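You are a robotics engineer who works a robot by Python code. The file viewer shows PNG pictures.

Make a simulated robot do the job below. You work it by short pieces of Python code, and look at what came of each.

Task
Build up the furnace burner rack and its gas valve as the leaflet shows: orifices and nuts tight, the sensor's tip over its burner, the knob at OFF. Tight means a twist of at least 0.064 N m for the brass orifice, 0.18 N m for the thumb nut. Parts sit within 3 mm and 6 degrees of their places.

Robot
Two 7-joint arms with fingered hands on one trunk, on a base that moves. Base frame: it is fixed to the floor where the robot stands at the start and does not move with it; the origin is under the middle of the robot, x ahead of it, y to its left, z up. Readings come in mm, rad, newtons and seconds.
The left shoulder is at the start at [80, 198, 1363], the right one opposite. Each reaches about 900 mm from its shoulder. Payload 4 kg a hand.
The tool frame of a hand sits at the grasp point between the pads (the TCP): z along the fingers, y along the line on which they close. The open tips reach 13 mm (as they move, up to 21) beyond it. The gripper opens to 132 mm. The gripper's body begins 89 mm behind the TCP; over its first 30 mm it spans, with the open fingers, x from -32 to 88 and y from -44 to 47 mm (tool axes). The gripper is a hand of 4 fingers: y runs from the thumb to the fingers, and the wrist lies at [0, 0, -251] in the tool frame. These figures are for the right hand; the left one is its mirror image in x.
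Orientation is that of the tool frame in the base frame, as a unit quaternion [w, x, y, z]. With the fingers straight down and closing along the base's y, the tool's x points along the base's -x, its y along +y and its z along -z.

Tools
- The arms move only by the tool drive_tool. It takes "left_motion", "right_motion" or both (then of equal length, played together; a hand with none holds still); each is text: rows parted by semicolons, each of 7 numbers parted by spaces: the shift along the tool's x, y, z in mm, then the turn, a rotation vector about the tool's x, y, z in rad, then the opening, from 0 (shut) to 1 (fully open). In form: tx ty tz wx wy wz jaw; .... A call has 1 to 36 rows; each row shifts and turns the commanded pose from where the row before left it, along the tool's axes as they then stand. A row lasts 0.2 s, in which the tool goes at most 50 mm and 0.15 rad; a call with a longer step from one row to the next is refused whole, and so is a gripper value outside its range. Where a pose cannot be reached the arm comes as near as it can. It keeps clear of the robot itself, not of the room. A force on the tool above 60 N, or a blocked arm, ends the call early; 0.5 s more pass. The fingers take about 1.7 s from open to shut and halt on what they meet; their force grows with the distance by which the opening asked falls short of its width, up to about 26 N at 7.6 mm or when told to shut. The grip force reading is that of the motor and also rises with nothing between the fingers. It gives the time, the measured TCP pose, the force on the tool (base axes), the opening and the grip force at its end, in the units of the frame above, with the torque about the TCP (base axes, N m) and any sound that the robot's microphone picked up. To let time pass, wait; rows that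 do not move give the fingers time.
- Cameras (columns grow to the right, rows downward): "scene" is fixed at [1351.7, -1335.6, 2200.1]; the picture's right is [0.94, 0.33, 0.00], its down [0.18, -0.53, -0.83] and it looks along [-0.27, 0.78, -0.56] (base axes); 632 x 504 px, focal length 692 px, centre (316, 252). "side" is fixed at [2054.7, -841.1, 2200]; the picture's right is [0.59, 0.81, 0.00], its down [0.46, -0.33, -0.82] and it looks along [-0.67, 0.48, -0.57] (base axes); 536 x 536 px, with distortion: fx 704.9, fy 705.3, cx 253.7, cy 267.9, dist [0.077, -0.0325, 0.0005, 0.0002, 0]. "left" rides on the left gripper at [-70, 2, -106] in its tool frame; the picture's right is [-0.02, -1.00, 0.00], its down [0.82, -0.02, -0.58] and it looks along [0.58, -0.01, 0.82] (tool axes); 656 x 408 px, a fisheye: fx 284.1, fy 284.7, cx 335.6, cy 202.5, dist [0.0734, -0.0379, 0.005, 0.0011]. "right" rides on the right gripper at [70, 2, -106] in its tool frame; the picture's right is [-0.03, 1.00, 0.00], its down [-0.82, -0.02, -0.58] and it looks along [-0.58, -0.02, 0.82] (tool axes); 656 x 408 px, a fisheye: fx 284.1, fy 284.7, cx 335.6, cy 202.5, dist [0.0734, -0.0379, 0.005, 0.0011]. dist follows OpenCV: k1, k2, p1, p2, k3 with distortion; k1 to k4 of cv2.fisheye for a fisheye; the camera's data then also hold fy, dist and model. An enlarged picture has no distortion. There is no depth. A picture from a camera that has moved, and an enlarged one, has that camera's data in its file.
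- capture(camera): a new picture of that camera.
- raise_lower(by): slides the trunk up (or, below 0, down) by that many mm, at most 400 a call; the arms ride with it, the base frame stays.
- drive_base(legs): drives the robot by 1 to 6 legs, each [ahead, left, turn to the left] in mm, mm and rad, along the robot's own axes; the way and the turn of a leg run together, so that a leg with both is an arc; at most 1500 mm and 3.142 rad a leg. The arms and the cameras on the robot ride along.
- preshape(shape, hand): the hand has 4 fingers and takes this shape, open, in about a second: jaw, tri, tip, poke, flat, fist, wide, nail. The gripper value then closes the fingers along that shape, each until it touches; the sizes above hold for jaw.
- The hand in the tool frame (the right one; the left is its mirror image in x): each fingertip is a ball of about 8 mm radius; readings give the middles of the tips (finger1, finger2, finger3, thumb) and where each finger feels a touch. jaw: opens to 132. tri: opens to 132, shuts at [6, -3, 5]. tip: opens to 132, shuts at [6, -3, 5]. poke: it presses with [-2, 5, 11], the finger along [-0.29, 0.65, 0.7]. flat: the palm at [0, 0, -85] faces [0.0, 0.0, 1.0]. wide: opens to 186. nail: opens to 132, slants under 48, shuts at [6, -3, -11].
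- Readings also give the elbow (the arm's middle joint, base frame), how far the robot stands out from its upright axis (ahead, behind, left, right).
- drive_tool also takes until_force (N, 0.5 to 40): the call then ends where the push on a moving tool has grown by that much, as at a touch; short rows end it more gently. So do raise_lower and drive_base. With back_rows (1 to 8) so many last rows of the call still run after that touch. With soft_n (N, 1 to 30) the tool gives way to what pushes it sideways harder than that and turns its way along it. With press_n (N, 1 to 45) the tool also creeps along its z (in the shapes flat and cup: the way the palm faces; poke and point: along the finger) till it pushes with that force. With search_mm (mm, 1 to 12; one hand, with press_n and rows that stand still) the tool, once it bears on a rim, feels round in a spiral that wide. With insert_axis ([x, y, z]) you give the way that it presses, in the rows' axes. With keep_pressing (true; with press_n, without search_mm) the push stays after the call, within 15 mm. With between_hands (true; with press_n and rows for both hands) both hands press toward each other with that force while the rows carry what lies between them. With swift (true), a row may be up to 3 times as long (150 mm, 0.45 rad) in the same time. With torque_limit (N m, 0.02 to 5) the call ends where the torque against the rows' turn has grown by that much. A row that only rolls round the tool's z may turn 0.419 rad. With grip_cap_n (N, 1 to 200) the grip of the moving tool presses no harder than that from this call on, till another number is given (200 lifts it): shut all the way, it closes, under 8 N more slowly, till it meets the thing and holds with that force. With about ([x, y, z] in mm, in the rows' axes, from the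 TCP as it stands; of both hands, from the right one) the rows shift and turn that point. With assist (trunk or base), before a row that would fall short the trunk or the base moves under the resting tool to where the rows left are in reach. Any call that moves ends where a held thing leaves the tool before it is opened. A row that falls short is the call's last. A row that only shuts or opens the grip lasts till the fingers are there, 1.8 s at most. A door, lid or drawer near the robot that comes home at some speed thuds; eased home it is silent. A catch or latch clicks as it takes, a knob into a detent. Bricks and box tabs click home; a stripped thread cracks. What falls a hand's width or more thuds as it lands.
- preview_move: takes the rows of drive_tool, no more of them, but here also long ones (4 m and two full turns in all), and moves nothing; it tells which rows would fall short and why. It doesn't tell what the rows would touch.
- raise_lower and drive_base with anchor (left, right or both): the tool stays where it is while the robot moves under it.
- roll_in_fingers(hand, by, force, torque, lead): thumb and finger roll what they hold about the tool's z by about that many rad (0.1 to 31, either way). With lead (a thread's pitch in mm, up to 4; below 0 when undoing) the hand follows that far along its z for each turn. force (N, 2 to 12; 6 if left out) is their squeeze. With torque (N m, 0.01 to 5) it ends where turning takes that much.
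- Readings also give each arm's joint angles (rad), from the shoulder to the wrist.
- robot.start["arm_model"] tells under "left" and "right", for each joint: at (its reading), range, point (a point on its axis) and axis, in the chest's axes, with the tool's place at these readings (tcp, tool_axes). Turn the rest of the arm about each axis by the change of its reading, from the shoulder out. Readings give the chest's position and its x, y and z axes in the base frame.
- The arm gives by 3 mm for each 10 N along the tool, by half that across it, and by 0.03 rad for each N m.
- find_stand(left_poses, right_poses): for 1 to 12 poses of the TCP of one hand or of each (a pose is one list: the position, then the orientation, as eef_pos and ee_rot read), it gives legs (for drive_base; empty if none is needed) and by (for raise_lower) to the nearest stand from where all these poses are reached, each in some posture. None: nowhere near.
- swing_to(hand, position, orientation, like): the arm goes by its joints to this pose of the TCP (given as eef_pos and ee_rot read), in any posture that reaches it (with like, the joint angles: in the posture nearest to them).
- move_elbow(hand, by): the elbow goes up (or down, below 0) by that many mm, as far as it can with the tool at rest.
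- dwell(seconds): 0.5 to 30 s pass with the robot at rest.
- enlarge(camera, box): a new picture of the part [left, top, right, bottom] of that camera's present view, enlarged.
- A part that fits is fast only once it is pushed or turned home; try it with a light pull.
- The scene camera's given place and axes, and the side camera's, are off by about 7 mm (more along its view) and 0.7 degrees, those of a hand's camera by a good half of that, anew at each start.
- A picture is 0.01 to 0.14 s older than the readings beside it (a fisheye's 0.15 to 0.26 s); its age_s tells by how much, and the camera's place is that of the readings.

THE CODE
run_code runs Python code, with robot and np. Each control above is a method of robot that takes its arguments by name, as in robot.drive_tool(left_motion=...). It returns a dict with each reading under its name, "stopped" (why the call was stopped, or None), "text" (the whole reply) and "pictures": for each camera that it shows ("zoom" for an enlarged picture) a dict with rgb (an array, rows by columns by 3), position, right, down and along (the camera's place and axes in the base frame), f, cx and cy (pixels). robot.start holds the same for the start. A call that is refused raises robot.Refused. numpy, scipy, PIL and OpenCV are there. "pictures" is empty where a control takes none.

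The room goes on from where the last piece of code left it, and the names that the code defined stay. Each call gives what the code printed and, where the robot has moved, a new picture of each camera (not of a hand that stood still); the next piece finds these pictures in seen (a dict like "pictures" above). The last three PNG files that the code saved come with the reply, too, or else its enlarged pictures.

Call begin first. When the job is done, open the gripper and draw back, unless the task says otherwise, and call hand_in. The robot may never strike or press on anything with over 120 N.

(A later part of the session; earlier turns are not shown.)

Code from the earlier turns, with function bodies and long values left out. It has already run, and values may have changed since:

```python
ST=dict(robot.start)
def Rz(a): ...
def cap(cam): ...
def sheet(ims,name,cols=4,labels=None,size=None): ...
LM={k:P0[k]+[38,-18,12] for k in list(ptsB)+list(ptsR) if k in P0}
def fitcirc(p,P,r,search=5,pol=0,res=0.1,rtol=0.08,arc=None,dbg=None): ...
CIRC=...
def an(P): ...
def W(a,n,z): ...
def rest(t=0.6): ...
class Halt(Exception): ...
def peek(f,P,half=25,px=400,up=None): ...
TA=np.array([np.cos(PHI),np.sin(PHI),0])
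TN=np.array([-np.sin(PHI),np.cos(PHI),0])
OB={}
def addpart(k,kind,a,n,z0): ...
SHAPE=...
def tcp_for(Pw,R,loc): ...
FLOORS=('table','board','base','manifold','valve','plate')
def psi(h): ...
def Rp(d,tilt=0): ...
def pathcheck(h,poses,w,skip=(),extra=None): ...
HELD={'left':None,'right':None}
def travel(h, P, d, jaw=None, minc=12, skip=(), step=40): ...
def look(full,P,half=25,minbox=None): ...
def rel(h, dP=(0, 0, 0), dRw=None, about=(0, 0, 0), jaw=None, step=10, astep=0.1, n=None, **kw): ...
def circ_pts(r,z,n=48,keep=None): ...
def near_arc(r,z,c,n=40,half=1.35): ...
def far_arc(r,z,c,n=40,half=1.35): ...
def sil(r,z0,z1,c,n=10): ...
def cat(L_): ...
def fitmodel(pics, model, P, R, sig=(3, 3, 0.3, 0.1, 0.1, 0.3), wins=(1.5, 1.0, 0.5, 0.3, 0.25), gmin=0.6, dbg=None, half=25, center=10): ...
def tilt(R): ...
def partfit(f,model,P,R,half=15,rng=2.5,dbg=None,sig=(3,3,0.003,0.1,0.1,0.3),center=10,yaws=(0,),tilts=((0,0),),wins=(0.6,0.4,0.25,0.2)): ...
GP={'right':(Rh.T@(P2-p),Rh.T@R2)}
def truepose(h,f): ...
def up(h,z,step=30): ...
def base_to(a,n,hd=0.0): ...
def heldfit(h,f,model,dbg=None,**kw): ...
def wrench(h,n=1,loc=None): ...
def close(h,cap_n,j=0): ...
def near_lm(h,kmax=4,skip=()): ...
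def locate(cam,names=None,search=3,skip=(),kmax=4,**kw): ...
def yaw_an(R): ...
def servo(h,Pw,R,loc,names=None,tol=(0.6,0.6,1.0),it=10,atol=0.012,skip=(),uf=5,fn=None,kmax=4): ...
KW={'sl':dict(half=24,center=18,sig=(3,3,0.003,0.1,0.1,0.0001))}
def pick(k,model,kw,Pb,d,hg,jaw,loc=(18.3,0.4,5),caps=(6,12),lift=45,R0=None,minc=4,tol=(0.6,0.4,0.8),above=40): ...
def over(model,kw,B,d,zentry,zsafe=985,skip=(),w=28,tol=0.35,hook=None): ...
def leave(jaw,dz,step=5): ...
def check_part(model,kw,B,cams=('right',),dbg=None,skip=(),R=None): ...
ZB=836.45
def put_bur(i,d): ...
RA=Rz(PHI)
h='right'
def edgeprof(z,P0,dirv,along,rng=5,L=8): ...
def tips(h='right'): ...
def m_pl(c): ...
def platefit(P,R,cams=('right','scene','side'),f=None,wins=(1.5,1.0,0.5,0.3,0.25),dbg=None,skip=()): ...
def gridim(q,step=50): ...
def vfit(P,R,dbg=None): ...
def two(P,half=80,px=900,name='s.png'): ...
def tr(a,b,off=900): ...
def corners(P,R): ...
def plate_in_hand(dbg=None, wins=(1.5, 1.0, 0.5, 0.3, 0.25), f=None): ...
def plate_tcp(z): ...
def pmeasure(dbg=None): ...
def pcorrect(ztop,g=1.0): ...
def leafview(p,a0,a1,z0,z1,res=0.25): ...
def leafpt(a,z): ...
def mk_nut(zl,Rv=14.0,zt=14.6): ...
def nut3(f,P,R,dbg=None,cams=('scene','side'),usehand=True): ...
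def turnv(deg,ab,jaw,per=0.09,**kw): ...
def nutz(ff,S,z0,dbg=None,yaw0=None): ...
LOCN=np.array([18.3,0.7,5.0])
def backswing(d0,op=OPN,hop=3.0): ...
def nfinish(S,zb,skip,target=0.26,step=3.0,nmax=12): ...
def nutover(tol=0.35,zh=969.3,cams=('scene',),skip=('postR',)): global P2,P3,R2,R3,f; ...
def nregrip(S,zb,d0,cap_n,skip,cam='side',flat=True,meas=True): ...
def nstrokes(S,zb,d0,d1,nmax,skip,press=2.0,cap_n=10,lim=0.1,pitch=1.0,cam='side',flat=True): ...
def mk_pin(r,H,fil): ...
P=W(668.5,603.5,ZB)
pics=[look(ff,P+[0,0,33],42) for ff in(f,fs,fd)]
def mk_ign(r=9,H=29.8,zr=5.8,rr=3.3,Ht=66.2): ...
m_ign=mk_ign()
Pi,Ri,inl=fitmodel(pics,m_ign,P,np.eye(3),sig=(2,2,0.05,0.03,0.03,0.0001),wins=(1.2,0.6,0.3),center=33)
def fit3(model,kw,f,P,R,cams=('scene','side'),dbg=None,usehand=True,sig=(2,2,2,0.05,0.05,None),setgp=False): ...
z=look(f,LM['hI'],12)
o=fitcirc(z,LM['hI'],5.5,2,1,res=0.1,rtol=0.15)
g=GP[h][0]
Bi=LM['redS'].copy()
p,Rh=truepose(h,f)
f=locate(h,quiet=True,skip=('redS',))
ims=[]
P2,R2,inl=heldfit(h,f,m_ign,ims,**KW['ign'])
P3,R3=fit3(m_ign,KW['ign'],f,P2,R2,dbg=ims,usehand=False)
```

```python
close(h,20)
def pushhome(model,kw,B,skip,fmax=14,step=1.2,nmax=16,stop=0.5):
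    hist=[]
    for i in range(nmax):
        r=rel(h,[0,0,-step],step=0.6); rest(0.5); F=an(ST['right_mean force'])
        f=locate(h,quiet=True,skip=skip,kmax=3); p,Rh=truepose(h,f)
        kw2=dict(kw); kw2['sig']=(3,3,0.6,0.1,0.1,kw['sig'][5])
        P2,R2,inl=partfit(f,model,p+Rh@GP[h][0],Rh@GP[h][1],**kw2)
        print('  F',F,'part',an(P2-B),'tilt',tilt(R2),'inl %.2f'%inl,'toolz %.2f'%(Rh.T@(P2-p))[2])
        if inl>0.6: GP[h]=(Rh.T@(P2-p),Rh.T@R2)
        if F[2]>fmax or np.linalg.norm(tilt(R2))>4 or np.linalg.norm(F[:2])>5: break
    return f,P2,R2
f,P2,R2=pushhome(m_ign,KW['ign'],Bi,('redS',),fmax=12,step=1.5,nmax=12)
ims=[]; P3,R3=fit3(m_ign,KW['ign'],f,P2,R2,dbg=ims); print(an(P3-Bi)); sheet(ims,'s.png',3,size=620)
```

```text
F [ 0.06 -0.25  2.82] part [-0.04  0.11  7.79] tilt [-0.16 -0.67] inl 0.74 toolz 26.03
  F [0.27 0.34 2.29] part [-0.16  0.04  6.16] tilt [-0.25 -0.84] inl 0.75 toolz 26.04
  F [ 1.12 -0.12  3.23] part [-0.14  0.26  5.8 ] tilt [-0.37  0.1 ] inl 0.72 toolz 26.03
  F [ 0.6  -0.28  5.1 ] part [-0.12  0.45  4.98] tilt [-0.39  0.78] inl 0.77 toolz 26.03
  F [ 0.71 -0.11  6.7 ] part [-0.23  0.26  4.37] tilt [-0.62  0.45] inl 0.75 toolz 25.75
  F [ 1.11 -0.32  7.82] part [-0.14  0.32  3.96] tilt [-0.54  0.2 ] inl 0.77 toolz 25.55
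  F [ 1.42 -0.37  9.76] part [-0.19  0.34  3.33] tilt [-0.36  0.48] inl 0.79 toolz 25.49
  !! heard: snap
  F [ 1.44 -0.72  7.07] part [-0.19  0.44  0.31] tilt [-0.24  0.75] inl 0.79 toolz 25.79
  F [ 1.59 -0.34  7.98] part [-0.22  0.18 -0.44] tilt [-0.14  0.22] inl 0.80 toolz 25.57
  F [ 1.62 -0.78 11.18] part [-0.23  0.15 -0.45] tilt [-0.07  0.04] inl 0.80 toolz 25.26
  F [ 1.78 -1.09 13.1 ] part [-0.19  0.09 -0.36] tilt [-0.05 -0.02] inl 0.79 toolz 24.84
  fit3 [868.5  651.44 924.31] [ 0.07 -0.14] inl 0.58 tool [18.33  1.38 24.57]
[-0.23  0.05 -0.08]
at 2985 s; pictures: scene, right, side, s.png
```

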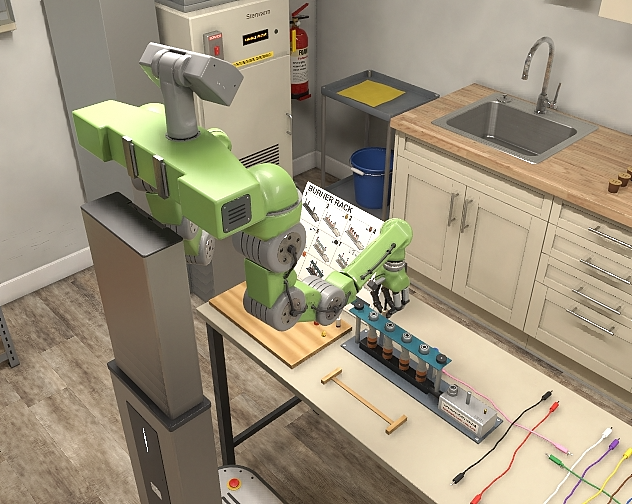

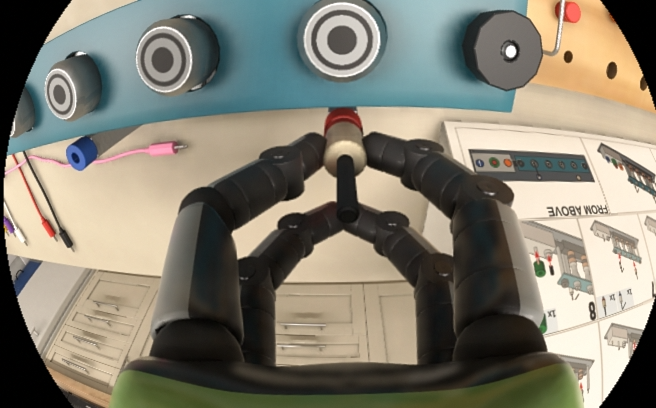

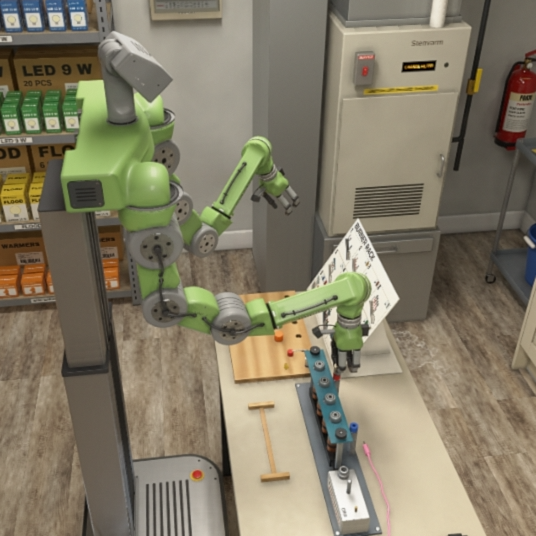

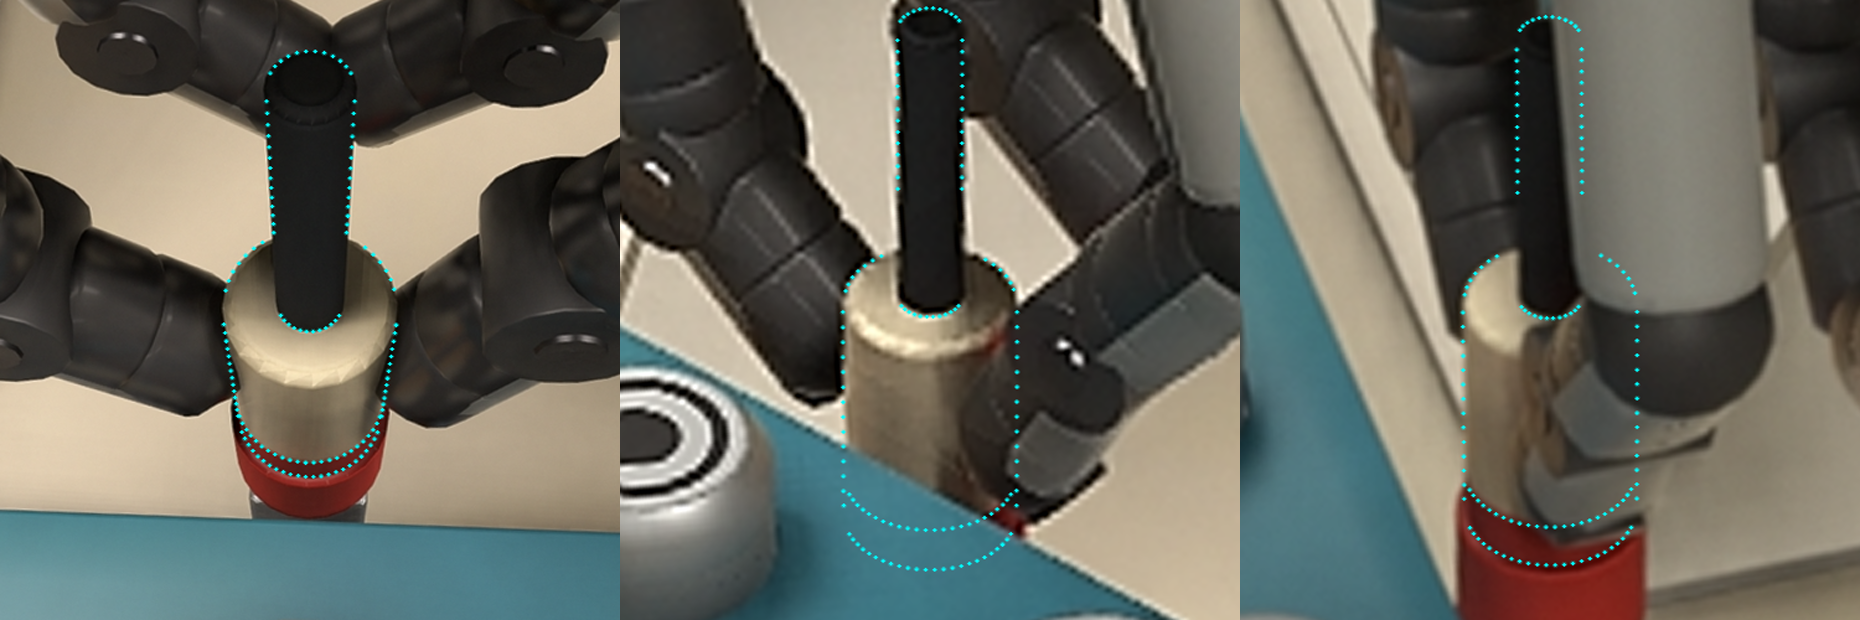

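```python
def unload(target=0.0,tol=0.9,nmax=10):
    for i in range(nmax):
        F,_=wrench(h,1); e=F[2]-target
        if abs(e)<tol: break
        rel(h,[0,0,float(np.clip(e*0.33,-1.5,2.0))],step=0.7)
    print('  Fz %.1f'%F[2],an(F)); return F
unload(); unload(-2.5,0.8)
f=locate(h,quiet=True,skip=('redS',)); P3,R3=fit3(m_ign,KW['ign'],f,Bi,np.eye(3)); print(an(P3-Bi))
unload()
leave(0.215,70); SHAPE['ign']=[(9,0,30),(3.3,30,66.5)]; addpart('ign','ign',868.73,651.39,924.4); CIRC_OLD['redS']=CIRC.pop('redS')
ims=[]; check_part(m_ign,KW['ign'],Bi,cams=('right','scene','side'),dbg=ims); sheet(ims,'s.png',3)
```

```text
Fz -0.2 [-0.28 -0.49 -0.18]
  Fz -3.2 [ 0.95  0.11 -3.22]
  fit3 [868.64 651.53 924.21] [-0.18 -0.25] inl 0.58 tool [18.23  1.43 26.08]
[-0.09  0.15 -0.19]
  Fz 0.2 [0.83 0.17 0.17]
  part off its place by [-0.26  0.01  0.19] tilt [-0.05 -0.14] inl 0.70
at 3003 s; pictures: scene, right, side, s.png
```

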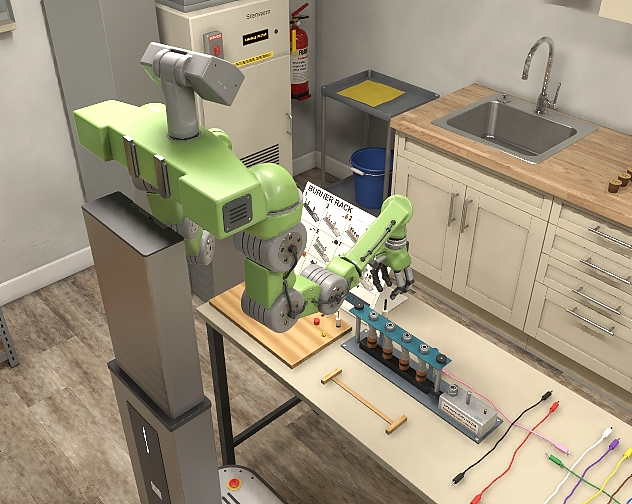

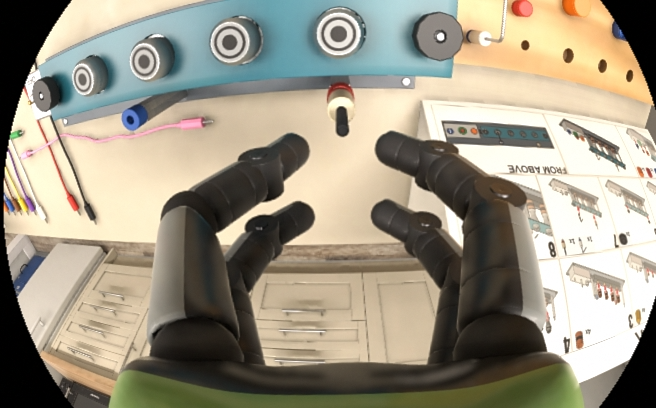

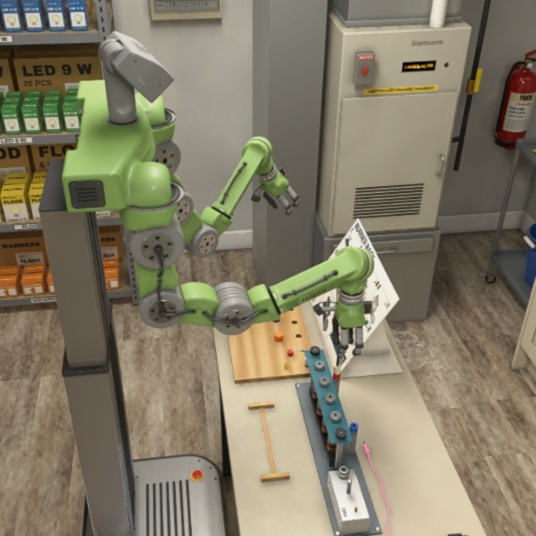

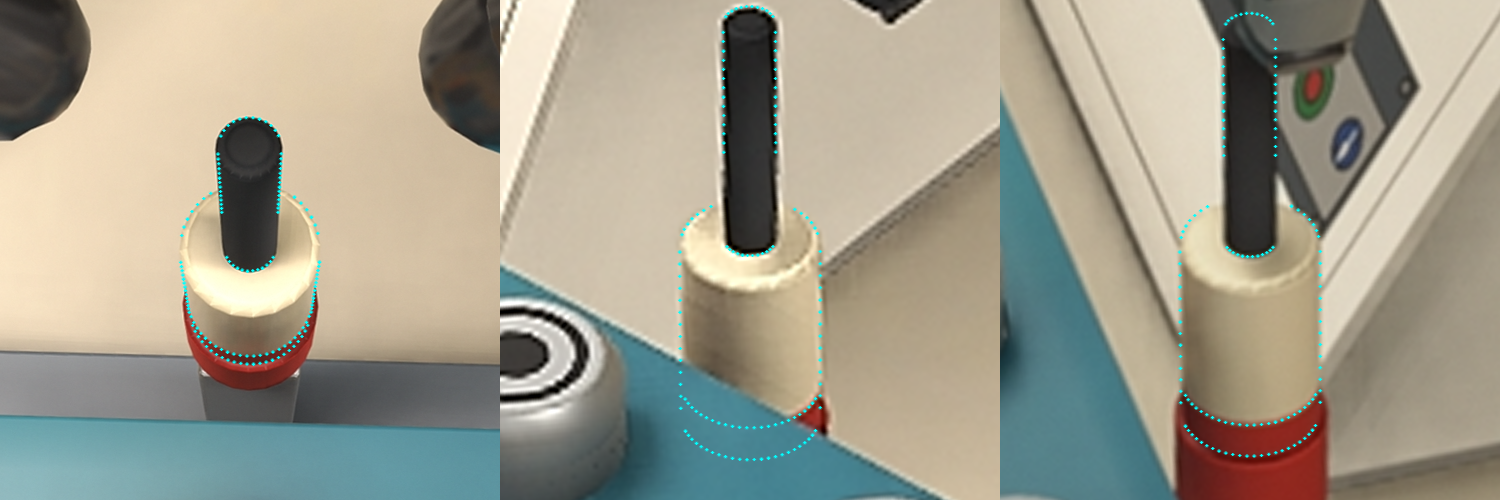

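```python
def rod_sil(p0,p1,r,c,n=12):
    p0,p1=np.array(p0,float),np.array(p1,float); d=(p1-p0)/np.linalg.norm(p1-p0); o=[]
    X=p0+np.linspace(0,1,n)[:,None]*(p1-p0); s=np.cross(d,c-X); s/=np.linalg.norm(s,axis=1)[:,None]
    return np.r_[X+r*s,X-r*s],np.repeat([d],2*n,0)
def mk_sen(r=7,H=29.8,zr=5.8,rr=1.5,Hr=60.5,Lr=45.7):
    def m(c):
        az=np.arctan2(c[1],c[0])
        return cat([sil(r,1,H-1.5,c,14),near_arc(r,0.4,c,20,1.2),near_arc(r,zr,c,20,1.2),circ_pts(r-0.15,H-0.6,48,keep=lambda t:(np.cos(t-az)<-0.1)&(abs(np.sin(t-az))>0.45)),
                    rod_sil((0,0,H+6),(0,0,Hr-7),rr,c,8),rod_sil((8,0,Hr),(Lr-1.5,0,Hr),rr,c,18)])
    return m
m_sen=mk_sen(); KW['sen']=dict(half=45,center=38,sig=(3,3,0.003,0.1,0.1,0.1))
travel(h,W(860,640,1030),0); travel(h,tcp_for(W(725,603.6,1000),Rp(5),LOCN),5,jaw=0.19)
r=rel(h,[0,0,-55],step=8,until_force=3); rest()
f=locate(h,quiet=True); print(f['n'],near_lm(h,6))
P=W(734.5,603.6,ZB); Rs=RA@Rz(-np.pi/2); pics=[look(ff,P+[0,0,38]-15*TN,55) for ff in(f,cap('scene'),cap('side'))]
res=[]
for Hr in(60,60.5,61,61.5):
    P_,R_,inl=fitmodel(pics,mk_sen(Hr=Hr),P,Rs,sig=(2,2,0.05,0.02,0.02,0.1),wins=(1.2,0.6,0.3),center=30); print(Hr,an(P_),tilt(R_),yaw_an(R_),inl); res.append((inl,Hr))
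Hr=max(res)[1]; m_sen=mk_sen(Hr=Hr); ims=[]
Ps,Rs,inl=fitmodel(pics,m_sen,P,Rs,sig=(2,2,0.05,0.02,0.02,0.1),wins=(1.2,0.6,0.3),center=38,half=50,dbg=ims); sheet(ims,'s.png',3,size=640)
```

```text
3 ['b1', 'hI', 'boltFL', 'boltBL', 'h4', 'h3']
60 [733.92 603.49 836.44] [-0.19  0.16] -88.67144957742829 0.6167076167076168
60.5 [733.87 603.55 836.41] [-0.03 -0.1 ] -88.63025415194845 0.6059113300492611
61 [733.8  603.55 836.44] [ 0.29 -0.24] -88.98231510923284 0.5700245700245701
61.5 [733.89 603.5  836.44] [-0.1   0.06] -88.56432296287194 0.5738916256157636
at 3009 s; pictures: scene, right, side, s.png
```

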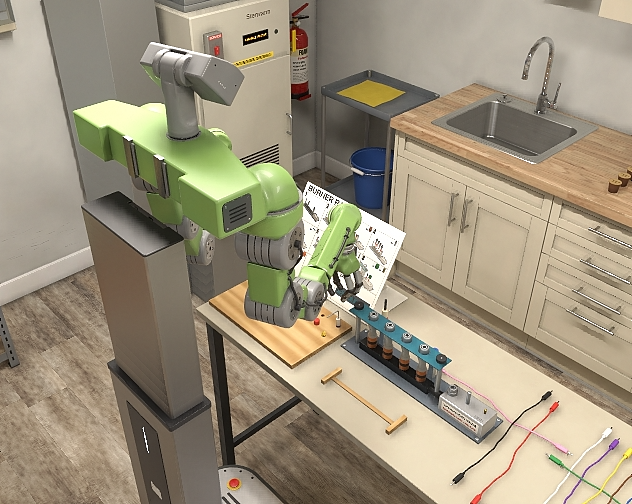

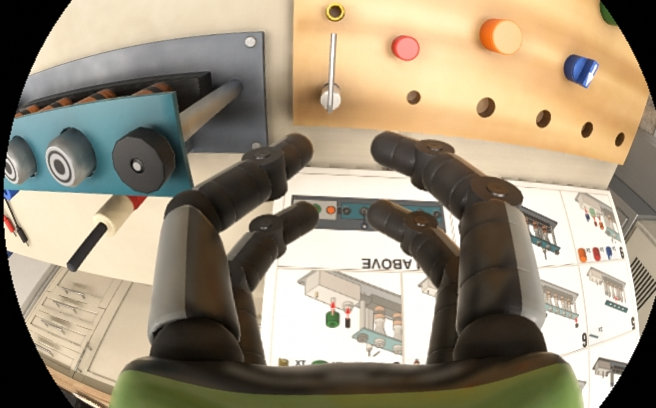

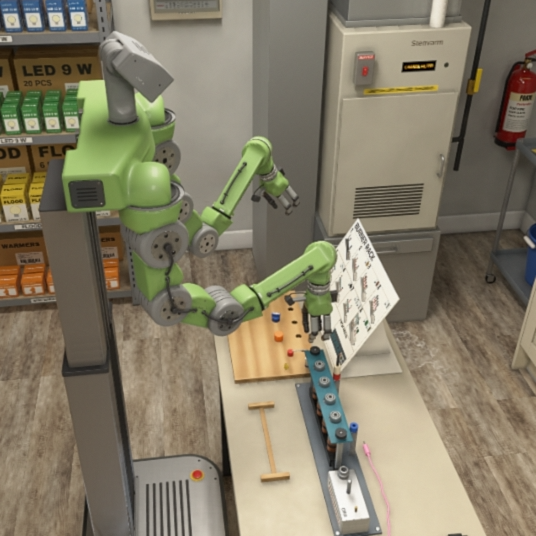

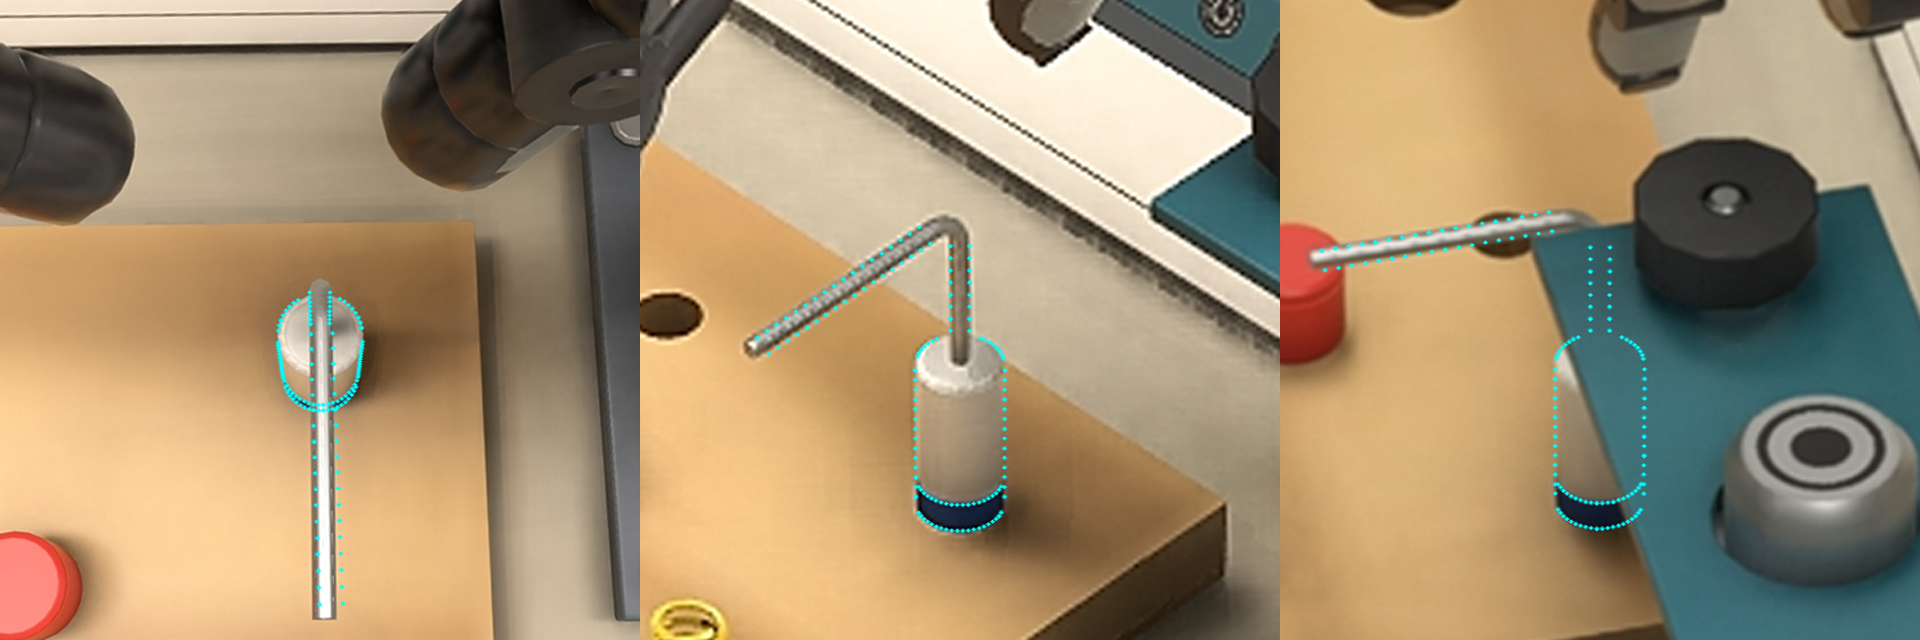

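```python
m_sen=mk_sen(Hr=60.3,rr=1.55)
Ps=W(733.95,603.45,ZB); Rs=RA@Rz(-np.pi/2); dS=3; RS_=Rp(dS); loc=np.array([18.3,0.6,5])
c=pathcheck(h,[(tcp_for(Ps-3*TA+[0,0,z],RS_,loc),RS_) for z in np.arange(45,110,4)],25,FLOORS); print(c)
f=servo(h,Ps-3*TA+[0,0,105],RS_,loc,tol=(1,0.7,2))
r=rel(h,[0,0,-60],step=5,until_force=2.5)
if r['stopped']: raise Halt('touch')
KW['sen']=dict(half=45,center=38,sig=(3,3,0.003,0.1,0.1,0.05))
ims=pick('sen',m_sen,KW['sen'],Ps,dS,22,0.19,loc=tuple(loc),caps=(5,12),lift=30,above=20,R0=Rs,minc=4)
f=locate(h,quiet=True); p,Rh=truepose(h,f); P2=p+Rh@GP[h][0]; print('yaw',yaw_an(Rh@GP[h][1]))
ims+= [peek(cap(c),P2+[0,0,20],45,500)['rgb'] for c in('scene','side')]
sheet(ims,'s.png',4)
```

```text
('sen', np.float64(7.0665431698329755))
  servo it 1 e(tool) [ 0.33 -0.39  0.78] ang [ 1.22  2.77 -8.95] n 4 OK
  descent clearance ('topplate', np.float64(11.822281008237773))
  servo it 1 e(tool) [-0.33 -0.79  0.89] ang [-3.04 -2.72  0.3 ] n 4 OK
  servo it 2 e(tool) [-0.06  0.09  0.23] ang [-3.3  -2.87  0.2 ] n 4 OK
  before grip [18.29  0.64 27.23] inl 0.75
   force [0.5, 0.4, 0.2] | ft_torque [-0.01, -0.05, -0.03] | grip_width 5.6 | gripper_force 11.6 | tcp [734.57 622.22 862.  ] psi 3.0
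   > right_mean force: [-0.02, -0.1, -0.09]
   > right_touch: [[17.8, 6.9, 5.0], -, -, [19.3, -6.8, 4.3]]
   > stops so far: 2, the hardest at 62 N
  held: at [734.46 603.55 865.58] tilt [-0.58 -0.1 ] inl 0.52 tool [18.07 -0.23 27.23]
yaw -89.94277030605895
at 3026 s; pictures: scene, right, side, s.png
```

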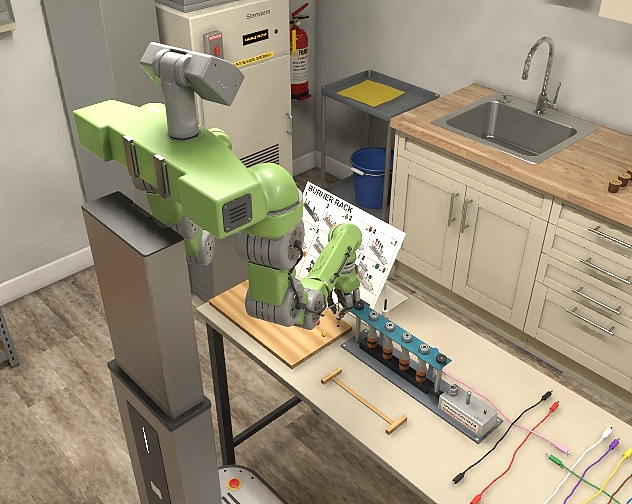

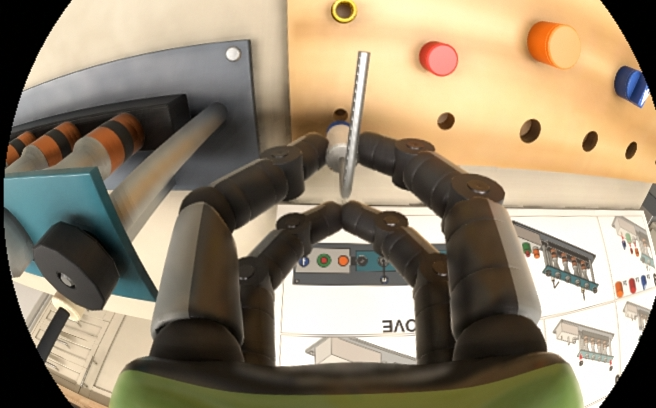

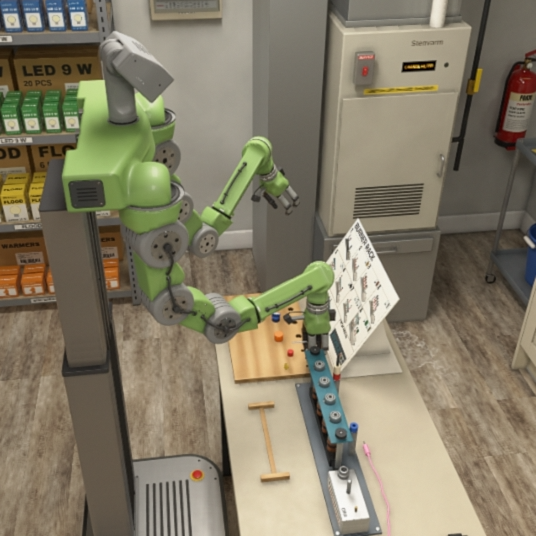

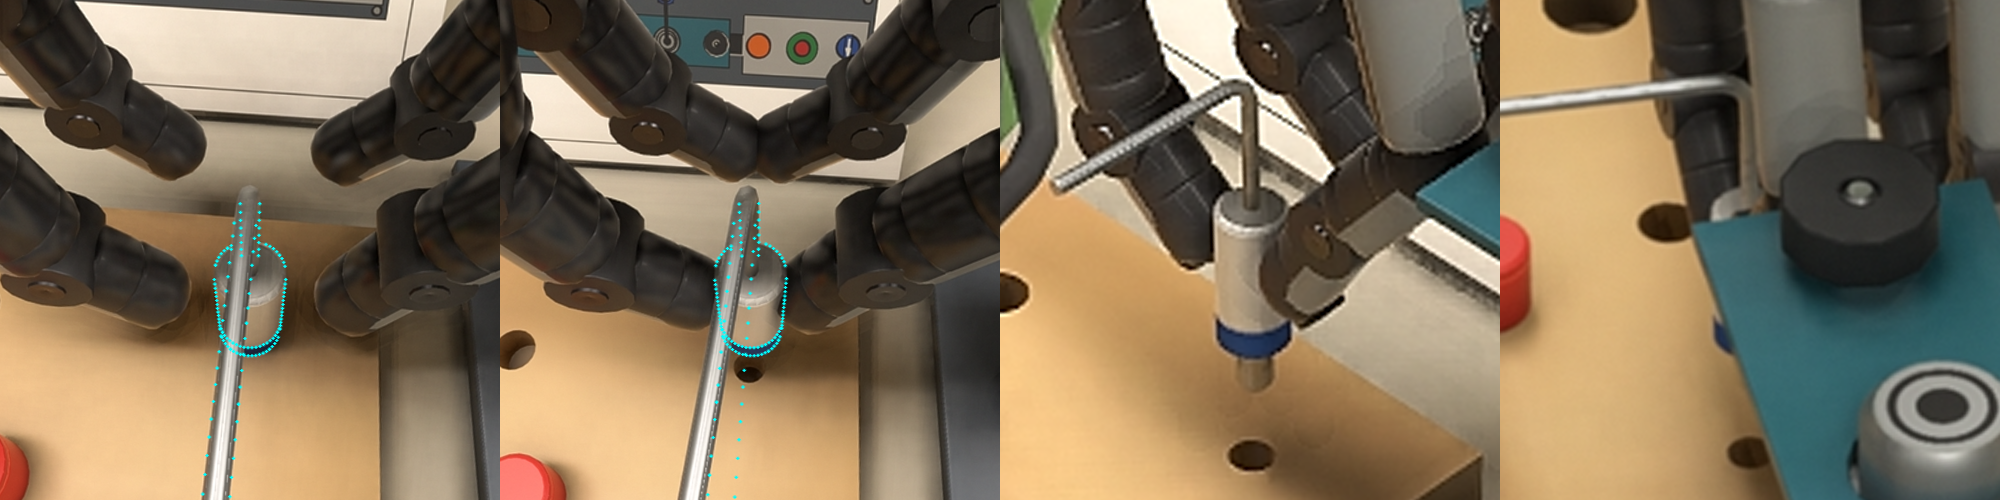

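```python
GP[h][0][2]-=0.6
ims=[]; P2,R2,inl=heldfit(h,f,m_sen,ims,yaws=np.radians(np.arange(-7,3,0.4)),rng=1.5,**KW['sen']); print('yaw',yaw_an(R2))
P3,R3=fit3(m_sen,KW['sen'],f,P2,R2,cams=('scene',),dbg=ims,setgp=True); print('yaw',yaw_an(R3),psi(h))
z=look(f,W(733.95,603.45,ZB),10); o=fitcirc(z,W(733.95,603.45,ZB),4.2,2,1,res=0.1,rtol=0.15); print(an(o['C']),o['r'],o['frac'])
z=look(cap('scene'),W(733.95,603.45,ZB),10); o=fitcirc(z,W(733.95,603.45,ZB),4.2,2,1,res=0.1,rtol=0.15); print(an(o['C']),o['r'],o['frac'])
sheet(ims,'s.png',3,size=640)
```

```text
held: at [734.48 603.32 866.19] tilt [-0.57 -0.54] inl 0.67 tool [18.3  -0.23 26.62]
yaw -93.75604954485611
  fit3 [734.45 603.37 865.97] [-0.52 -0.26] inl 0.69 tool [18.25 -0.2  26.84]
yaw -93.74306444996688 3.0092878992907384
[733.94 603.48 836.45] 4.395613998527874 0.625
[733.94 603.39 836.45] 4.0967836422355655 0.8333333333333334
at 3026 s; pictures: s.png
```

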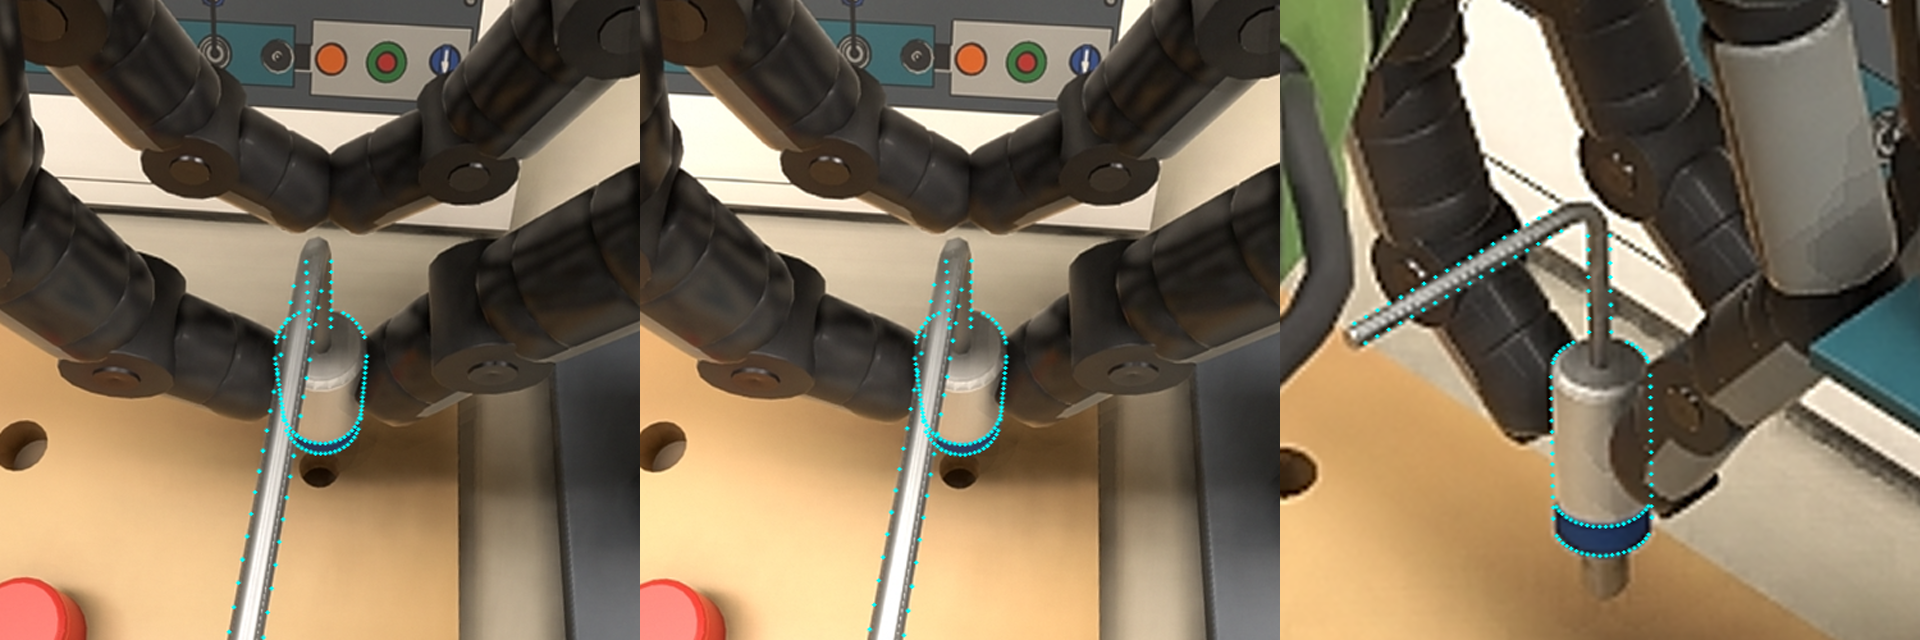

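```python
close(h,19); g=GP[h][0]; HELD[h]=np.array([[g[0],g[1],g[2]-z,7 if z>0 else 4] for z in(-9,-4,4,12,20)])
rel(h,-8*TA+[0,0,5],step=3,until_force=3); r=rel(h,[0,0,140],step=10,until_force=3)
if r['stopped']: raise Halt('touch')
f=locate(h,quiet=True); P2,R2,inl=heldfit(h,f,m_sen,yaws=np.radians(np.arange(-4,4,0.4)),rng=1.5,**KW['sen']); print('yaw',yaw_an(R2),psi(h))
dS=psi(h)+(-90.4-yaw_an(R2)); print('dS',dS)
travel(h,W(790,560,1045),dS); base_to(950,135)
Bs=LM['blueS'].copy(); kwS=dict(KW['sen']); 
f,P2,ims=over(m_sen,kwS,Bs,dS,Bs[2]+12,zsafe=1000,skip=('blueS',),w=25)
p,Rh=truepose(h,f); P3,R3=fit3(m_sen,KW['sen'],f,P2,Rh@GP[h][1],dbg=ims,usehand=False); print(an(P3-12*R3[:,2]-Bs),yaw_an(R3),yaw_an(Rh@GP[h][1]),f['n'],near_lm(h,6))
sheet(ims,'s.png',3,size=640)
```

```text
held: at [ 726.56  603.22 1008.86] tilt [-1.08 -0.01] inl 0.67 tool [18.14 -0.36 26.84]
yaw -94.14357111596078 3.0092878992907384
dS 6.752859015251515
  base [949.62 131.08   0.  ] -0.006 None
  held: at [1046.53  651.36 1001.45] tilt [-1.52 -0.89] inl 0.67 tool [18.15 -0.41 26.83]
  lean [1.31 0.53] clear ('topplate', np.float64(9.953724975394207))
  servo it 1 e(tool) [-0.57 -0.71  1.4 ] ang [-2.76  6.25 -2.48] n 4 OK
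  servo it 0 e(tool) [ 0.35 -0.07  1.28] ang [-3.68  6.13 -2.57] n 3 OK
  held: at [1048.32  651.9   965.72] tilt [-0.31 -0.15] inl 0.64 tool [18.11 -0.36 26.83]
  servo it 0 e(tool) [-0.1   0.25  0.17] ang [-2.54  4.23 -1.93] n 3 OK
  held: at [1048.78  651.49  940.09] tilt [-0.25 -0.3 ] inl 0.61 tool [18.08 -0.41 26.83]
  fit3 [1048.82  651.62  940.35] [-0.11 -0.42] inl 0.65 tool [17.96 -0.47 26.57]
[0.38 0.18 3.92] -91.08656401149553 -91.01183363401985 3 ['b4', 'b3', 'blueS', 'b2', 'reg', 'boltFL']
at 3047 s; pictures: scene, right, left, side, s.png
```

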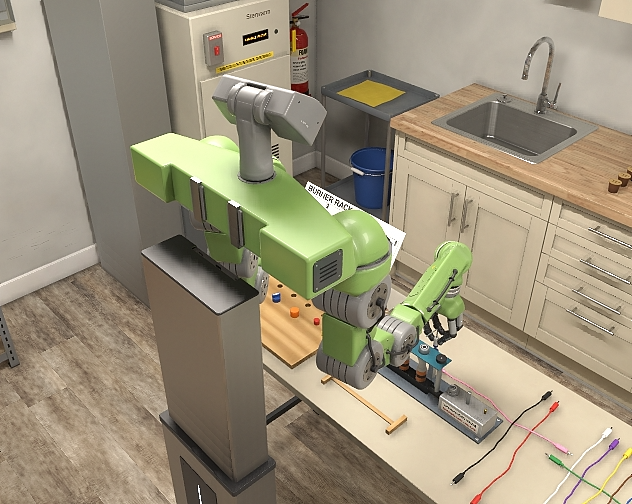

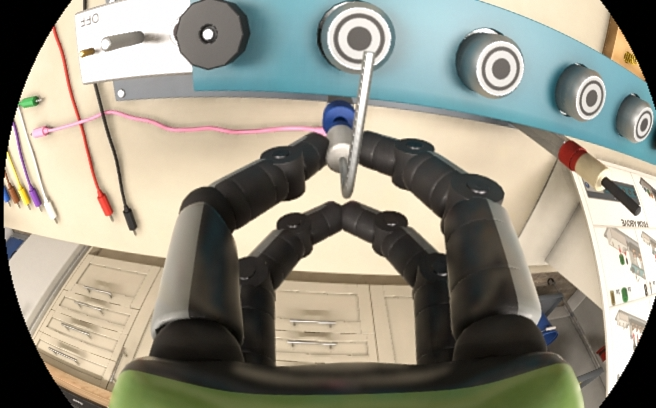

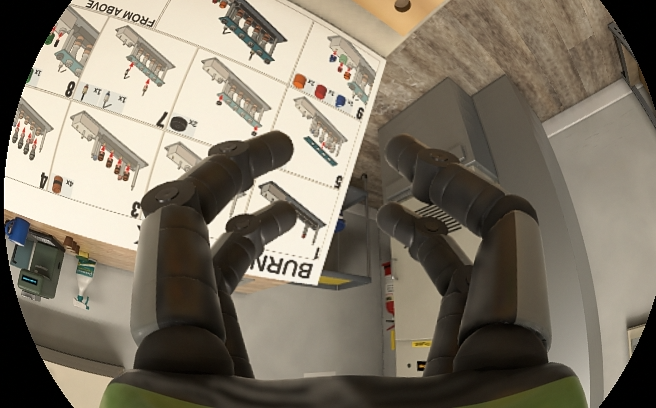

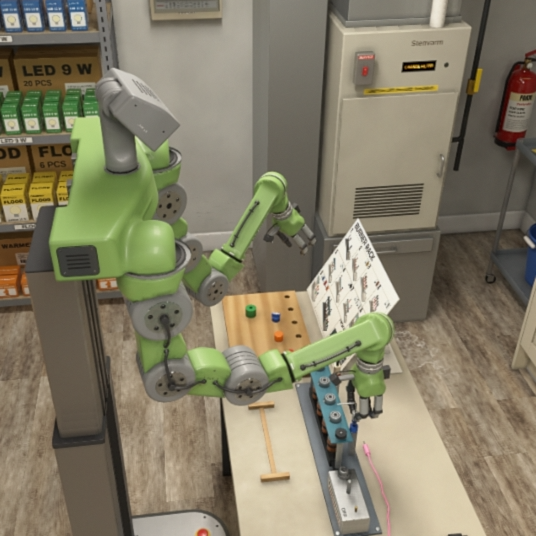

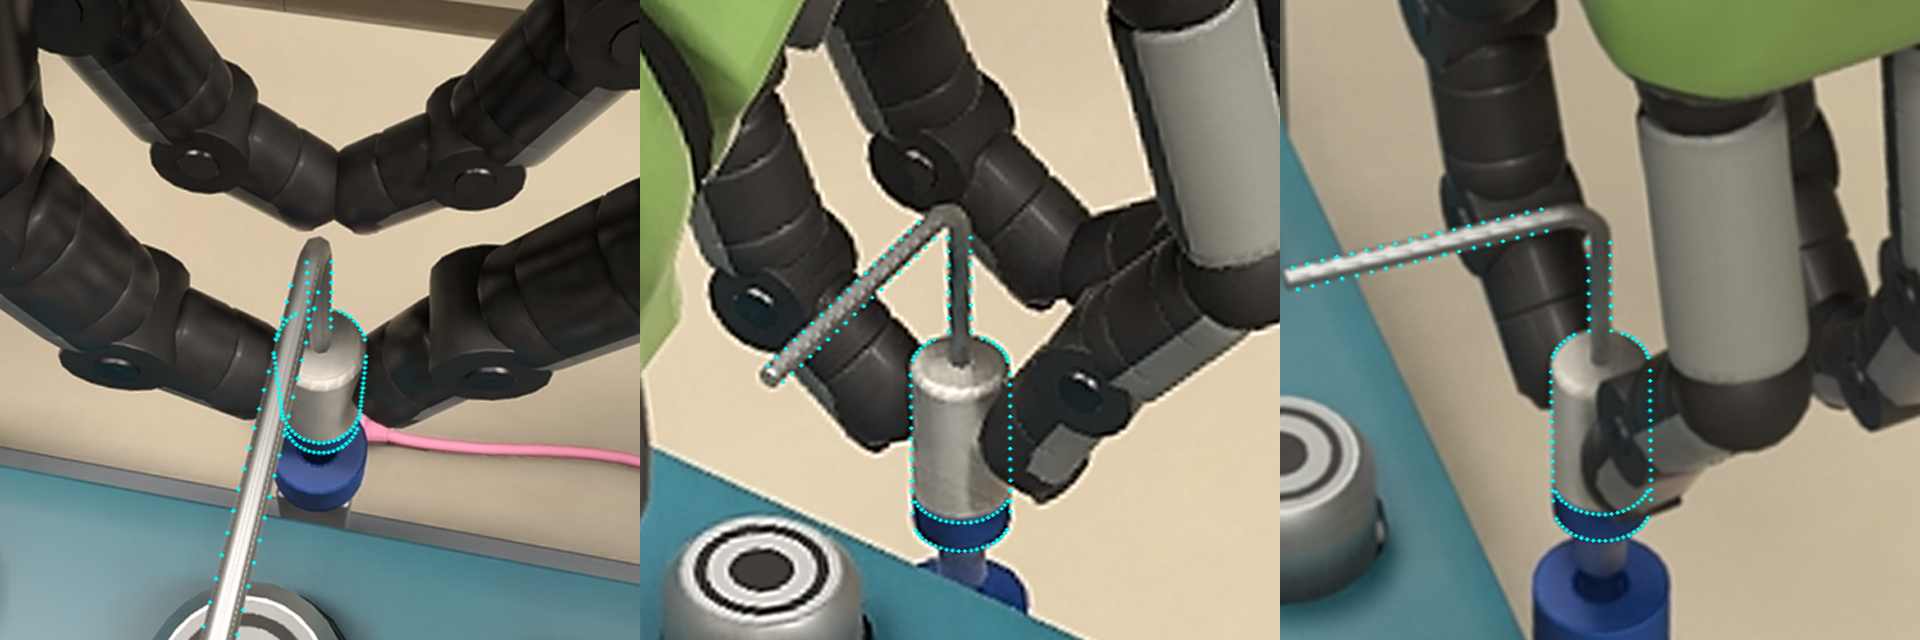

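```python
rel(h,-0.4*TA-0.15*TN+[0,0,-1.5],Rz(np.radians(0.6)),about=GP[h][0],step=1); rest()
f=locate(h,quiet=True,skip=('blueS',)); P2,R2,inl=heldfit(h,f,m_sen,**KW['sen']); print(an(P2-Bs))
r=rel(h,[0,0,Bs[2]-P2[2]-1.0],step=0.8,until_force=3); rest(); print(an(ST['right_mean force']))
f=locate(h,quiet=True,skip=('blueS',)); ims=[]; P2,R2,inl=heldfit(h,f,m_sen,ims,**KW['sen']); print(an(P2-Bs),yaw_an(R2))
P3,R3=fit3(m_sen,KW['sen'],f,P2,R2,dbg=ims,usehand=False); print(an(P3-Bs))
sheet(ims,'s.png',3,size=640)
```

```text
held: at [1048.07  651.5   938.8 ] tilt [-0.41 -0.08] inl 0.67 tool [18.15 -0.42 26.83]
[-0.39 -0.02 14.37]
  STOP: stopped in row 11 (right hand): the force on the tool changed by as much as was asked; the commanded pose now 
[-0.05  0.01  0.2 ]
  held: at [1048.29  651.39  932.57] tilt [-0.15 -0.46] inl 0.56 tool [17.92 -0.2  26.83]
[-0.18 -0.14  8.13] -90.49949583484795
  fit3 [1048.29  651.64  932.83] [ 0.15 -1.36] inl 0.63 tool [17.67 -0.23 26.56]
[-0.17  0.12  8.4 ]
at 3051 s; pictures: scene, right, side, s.png
```

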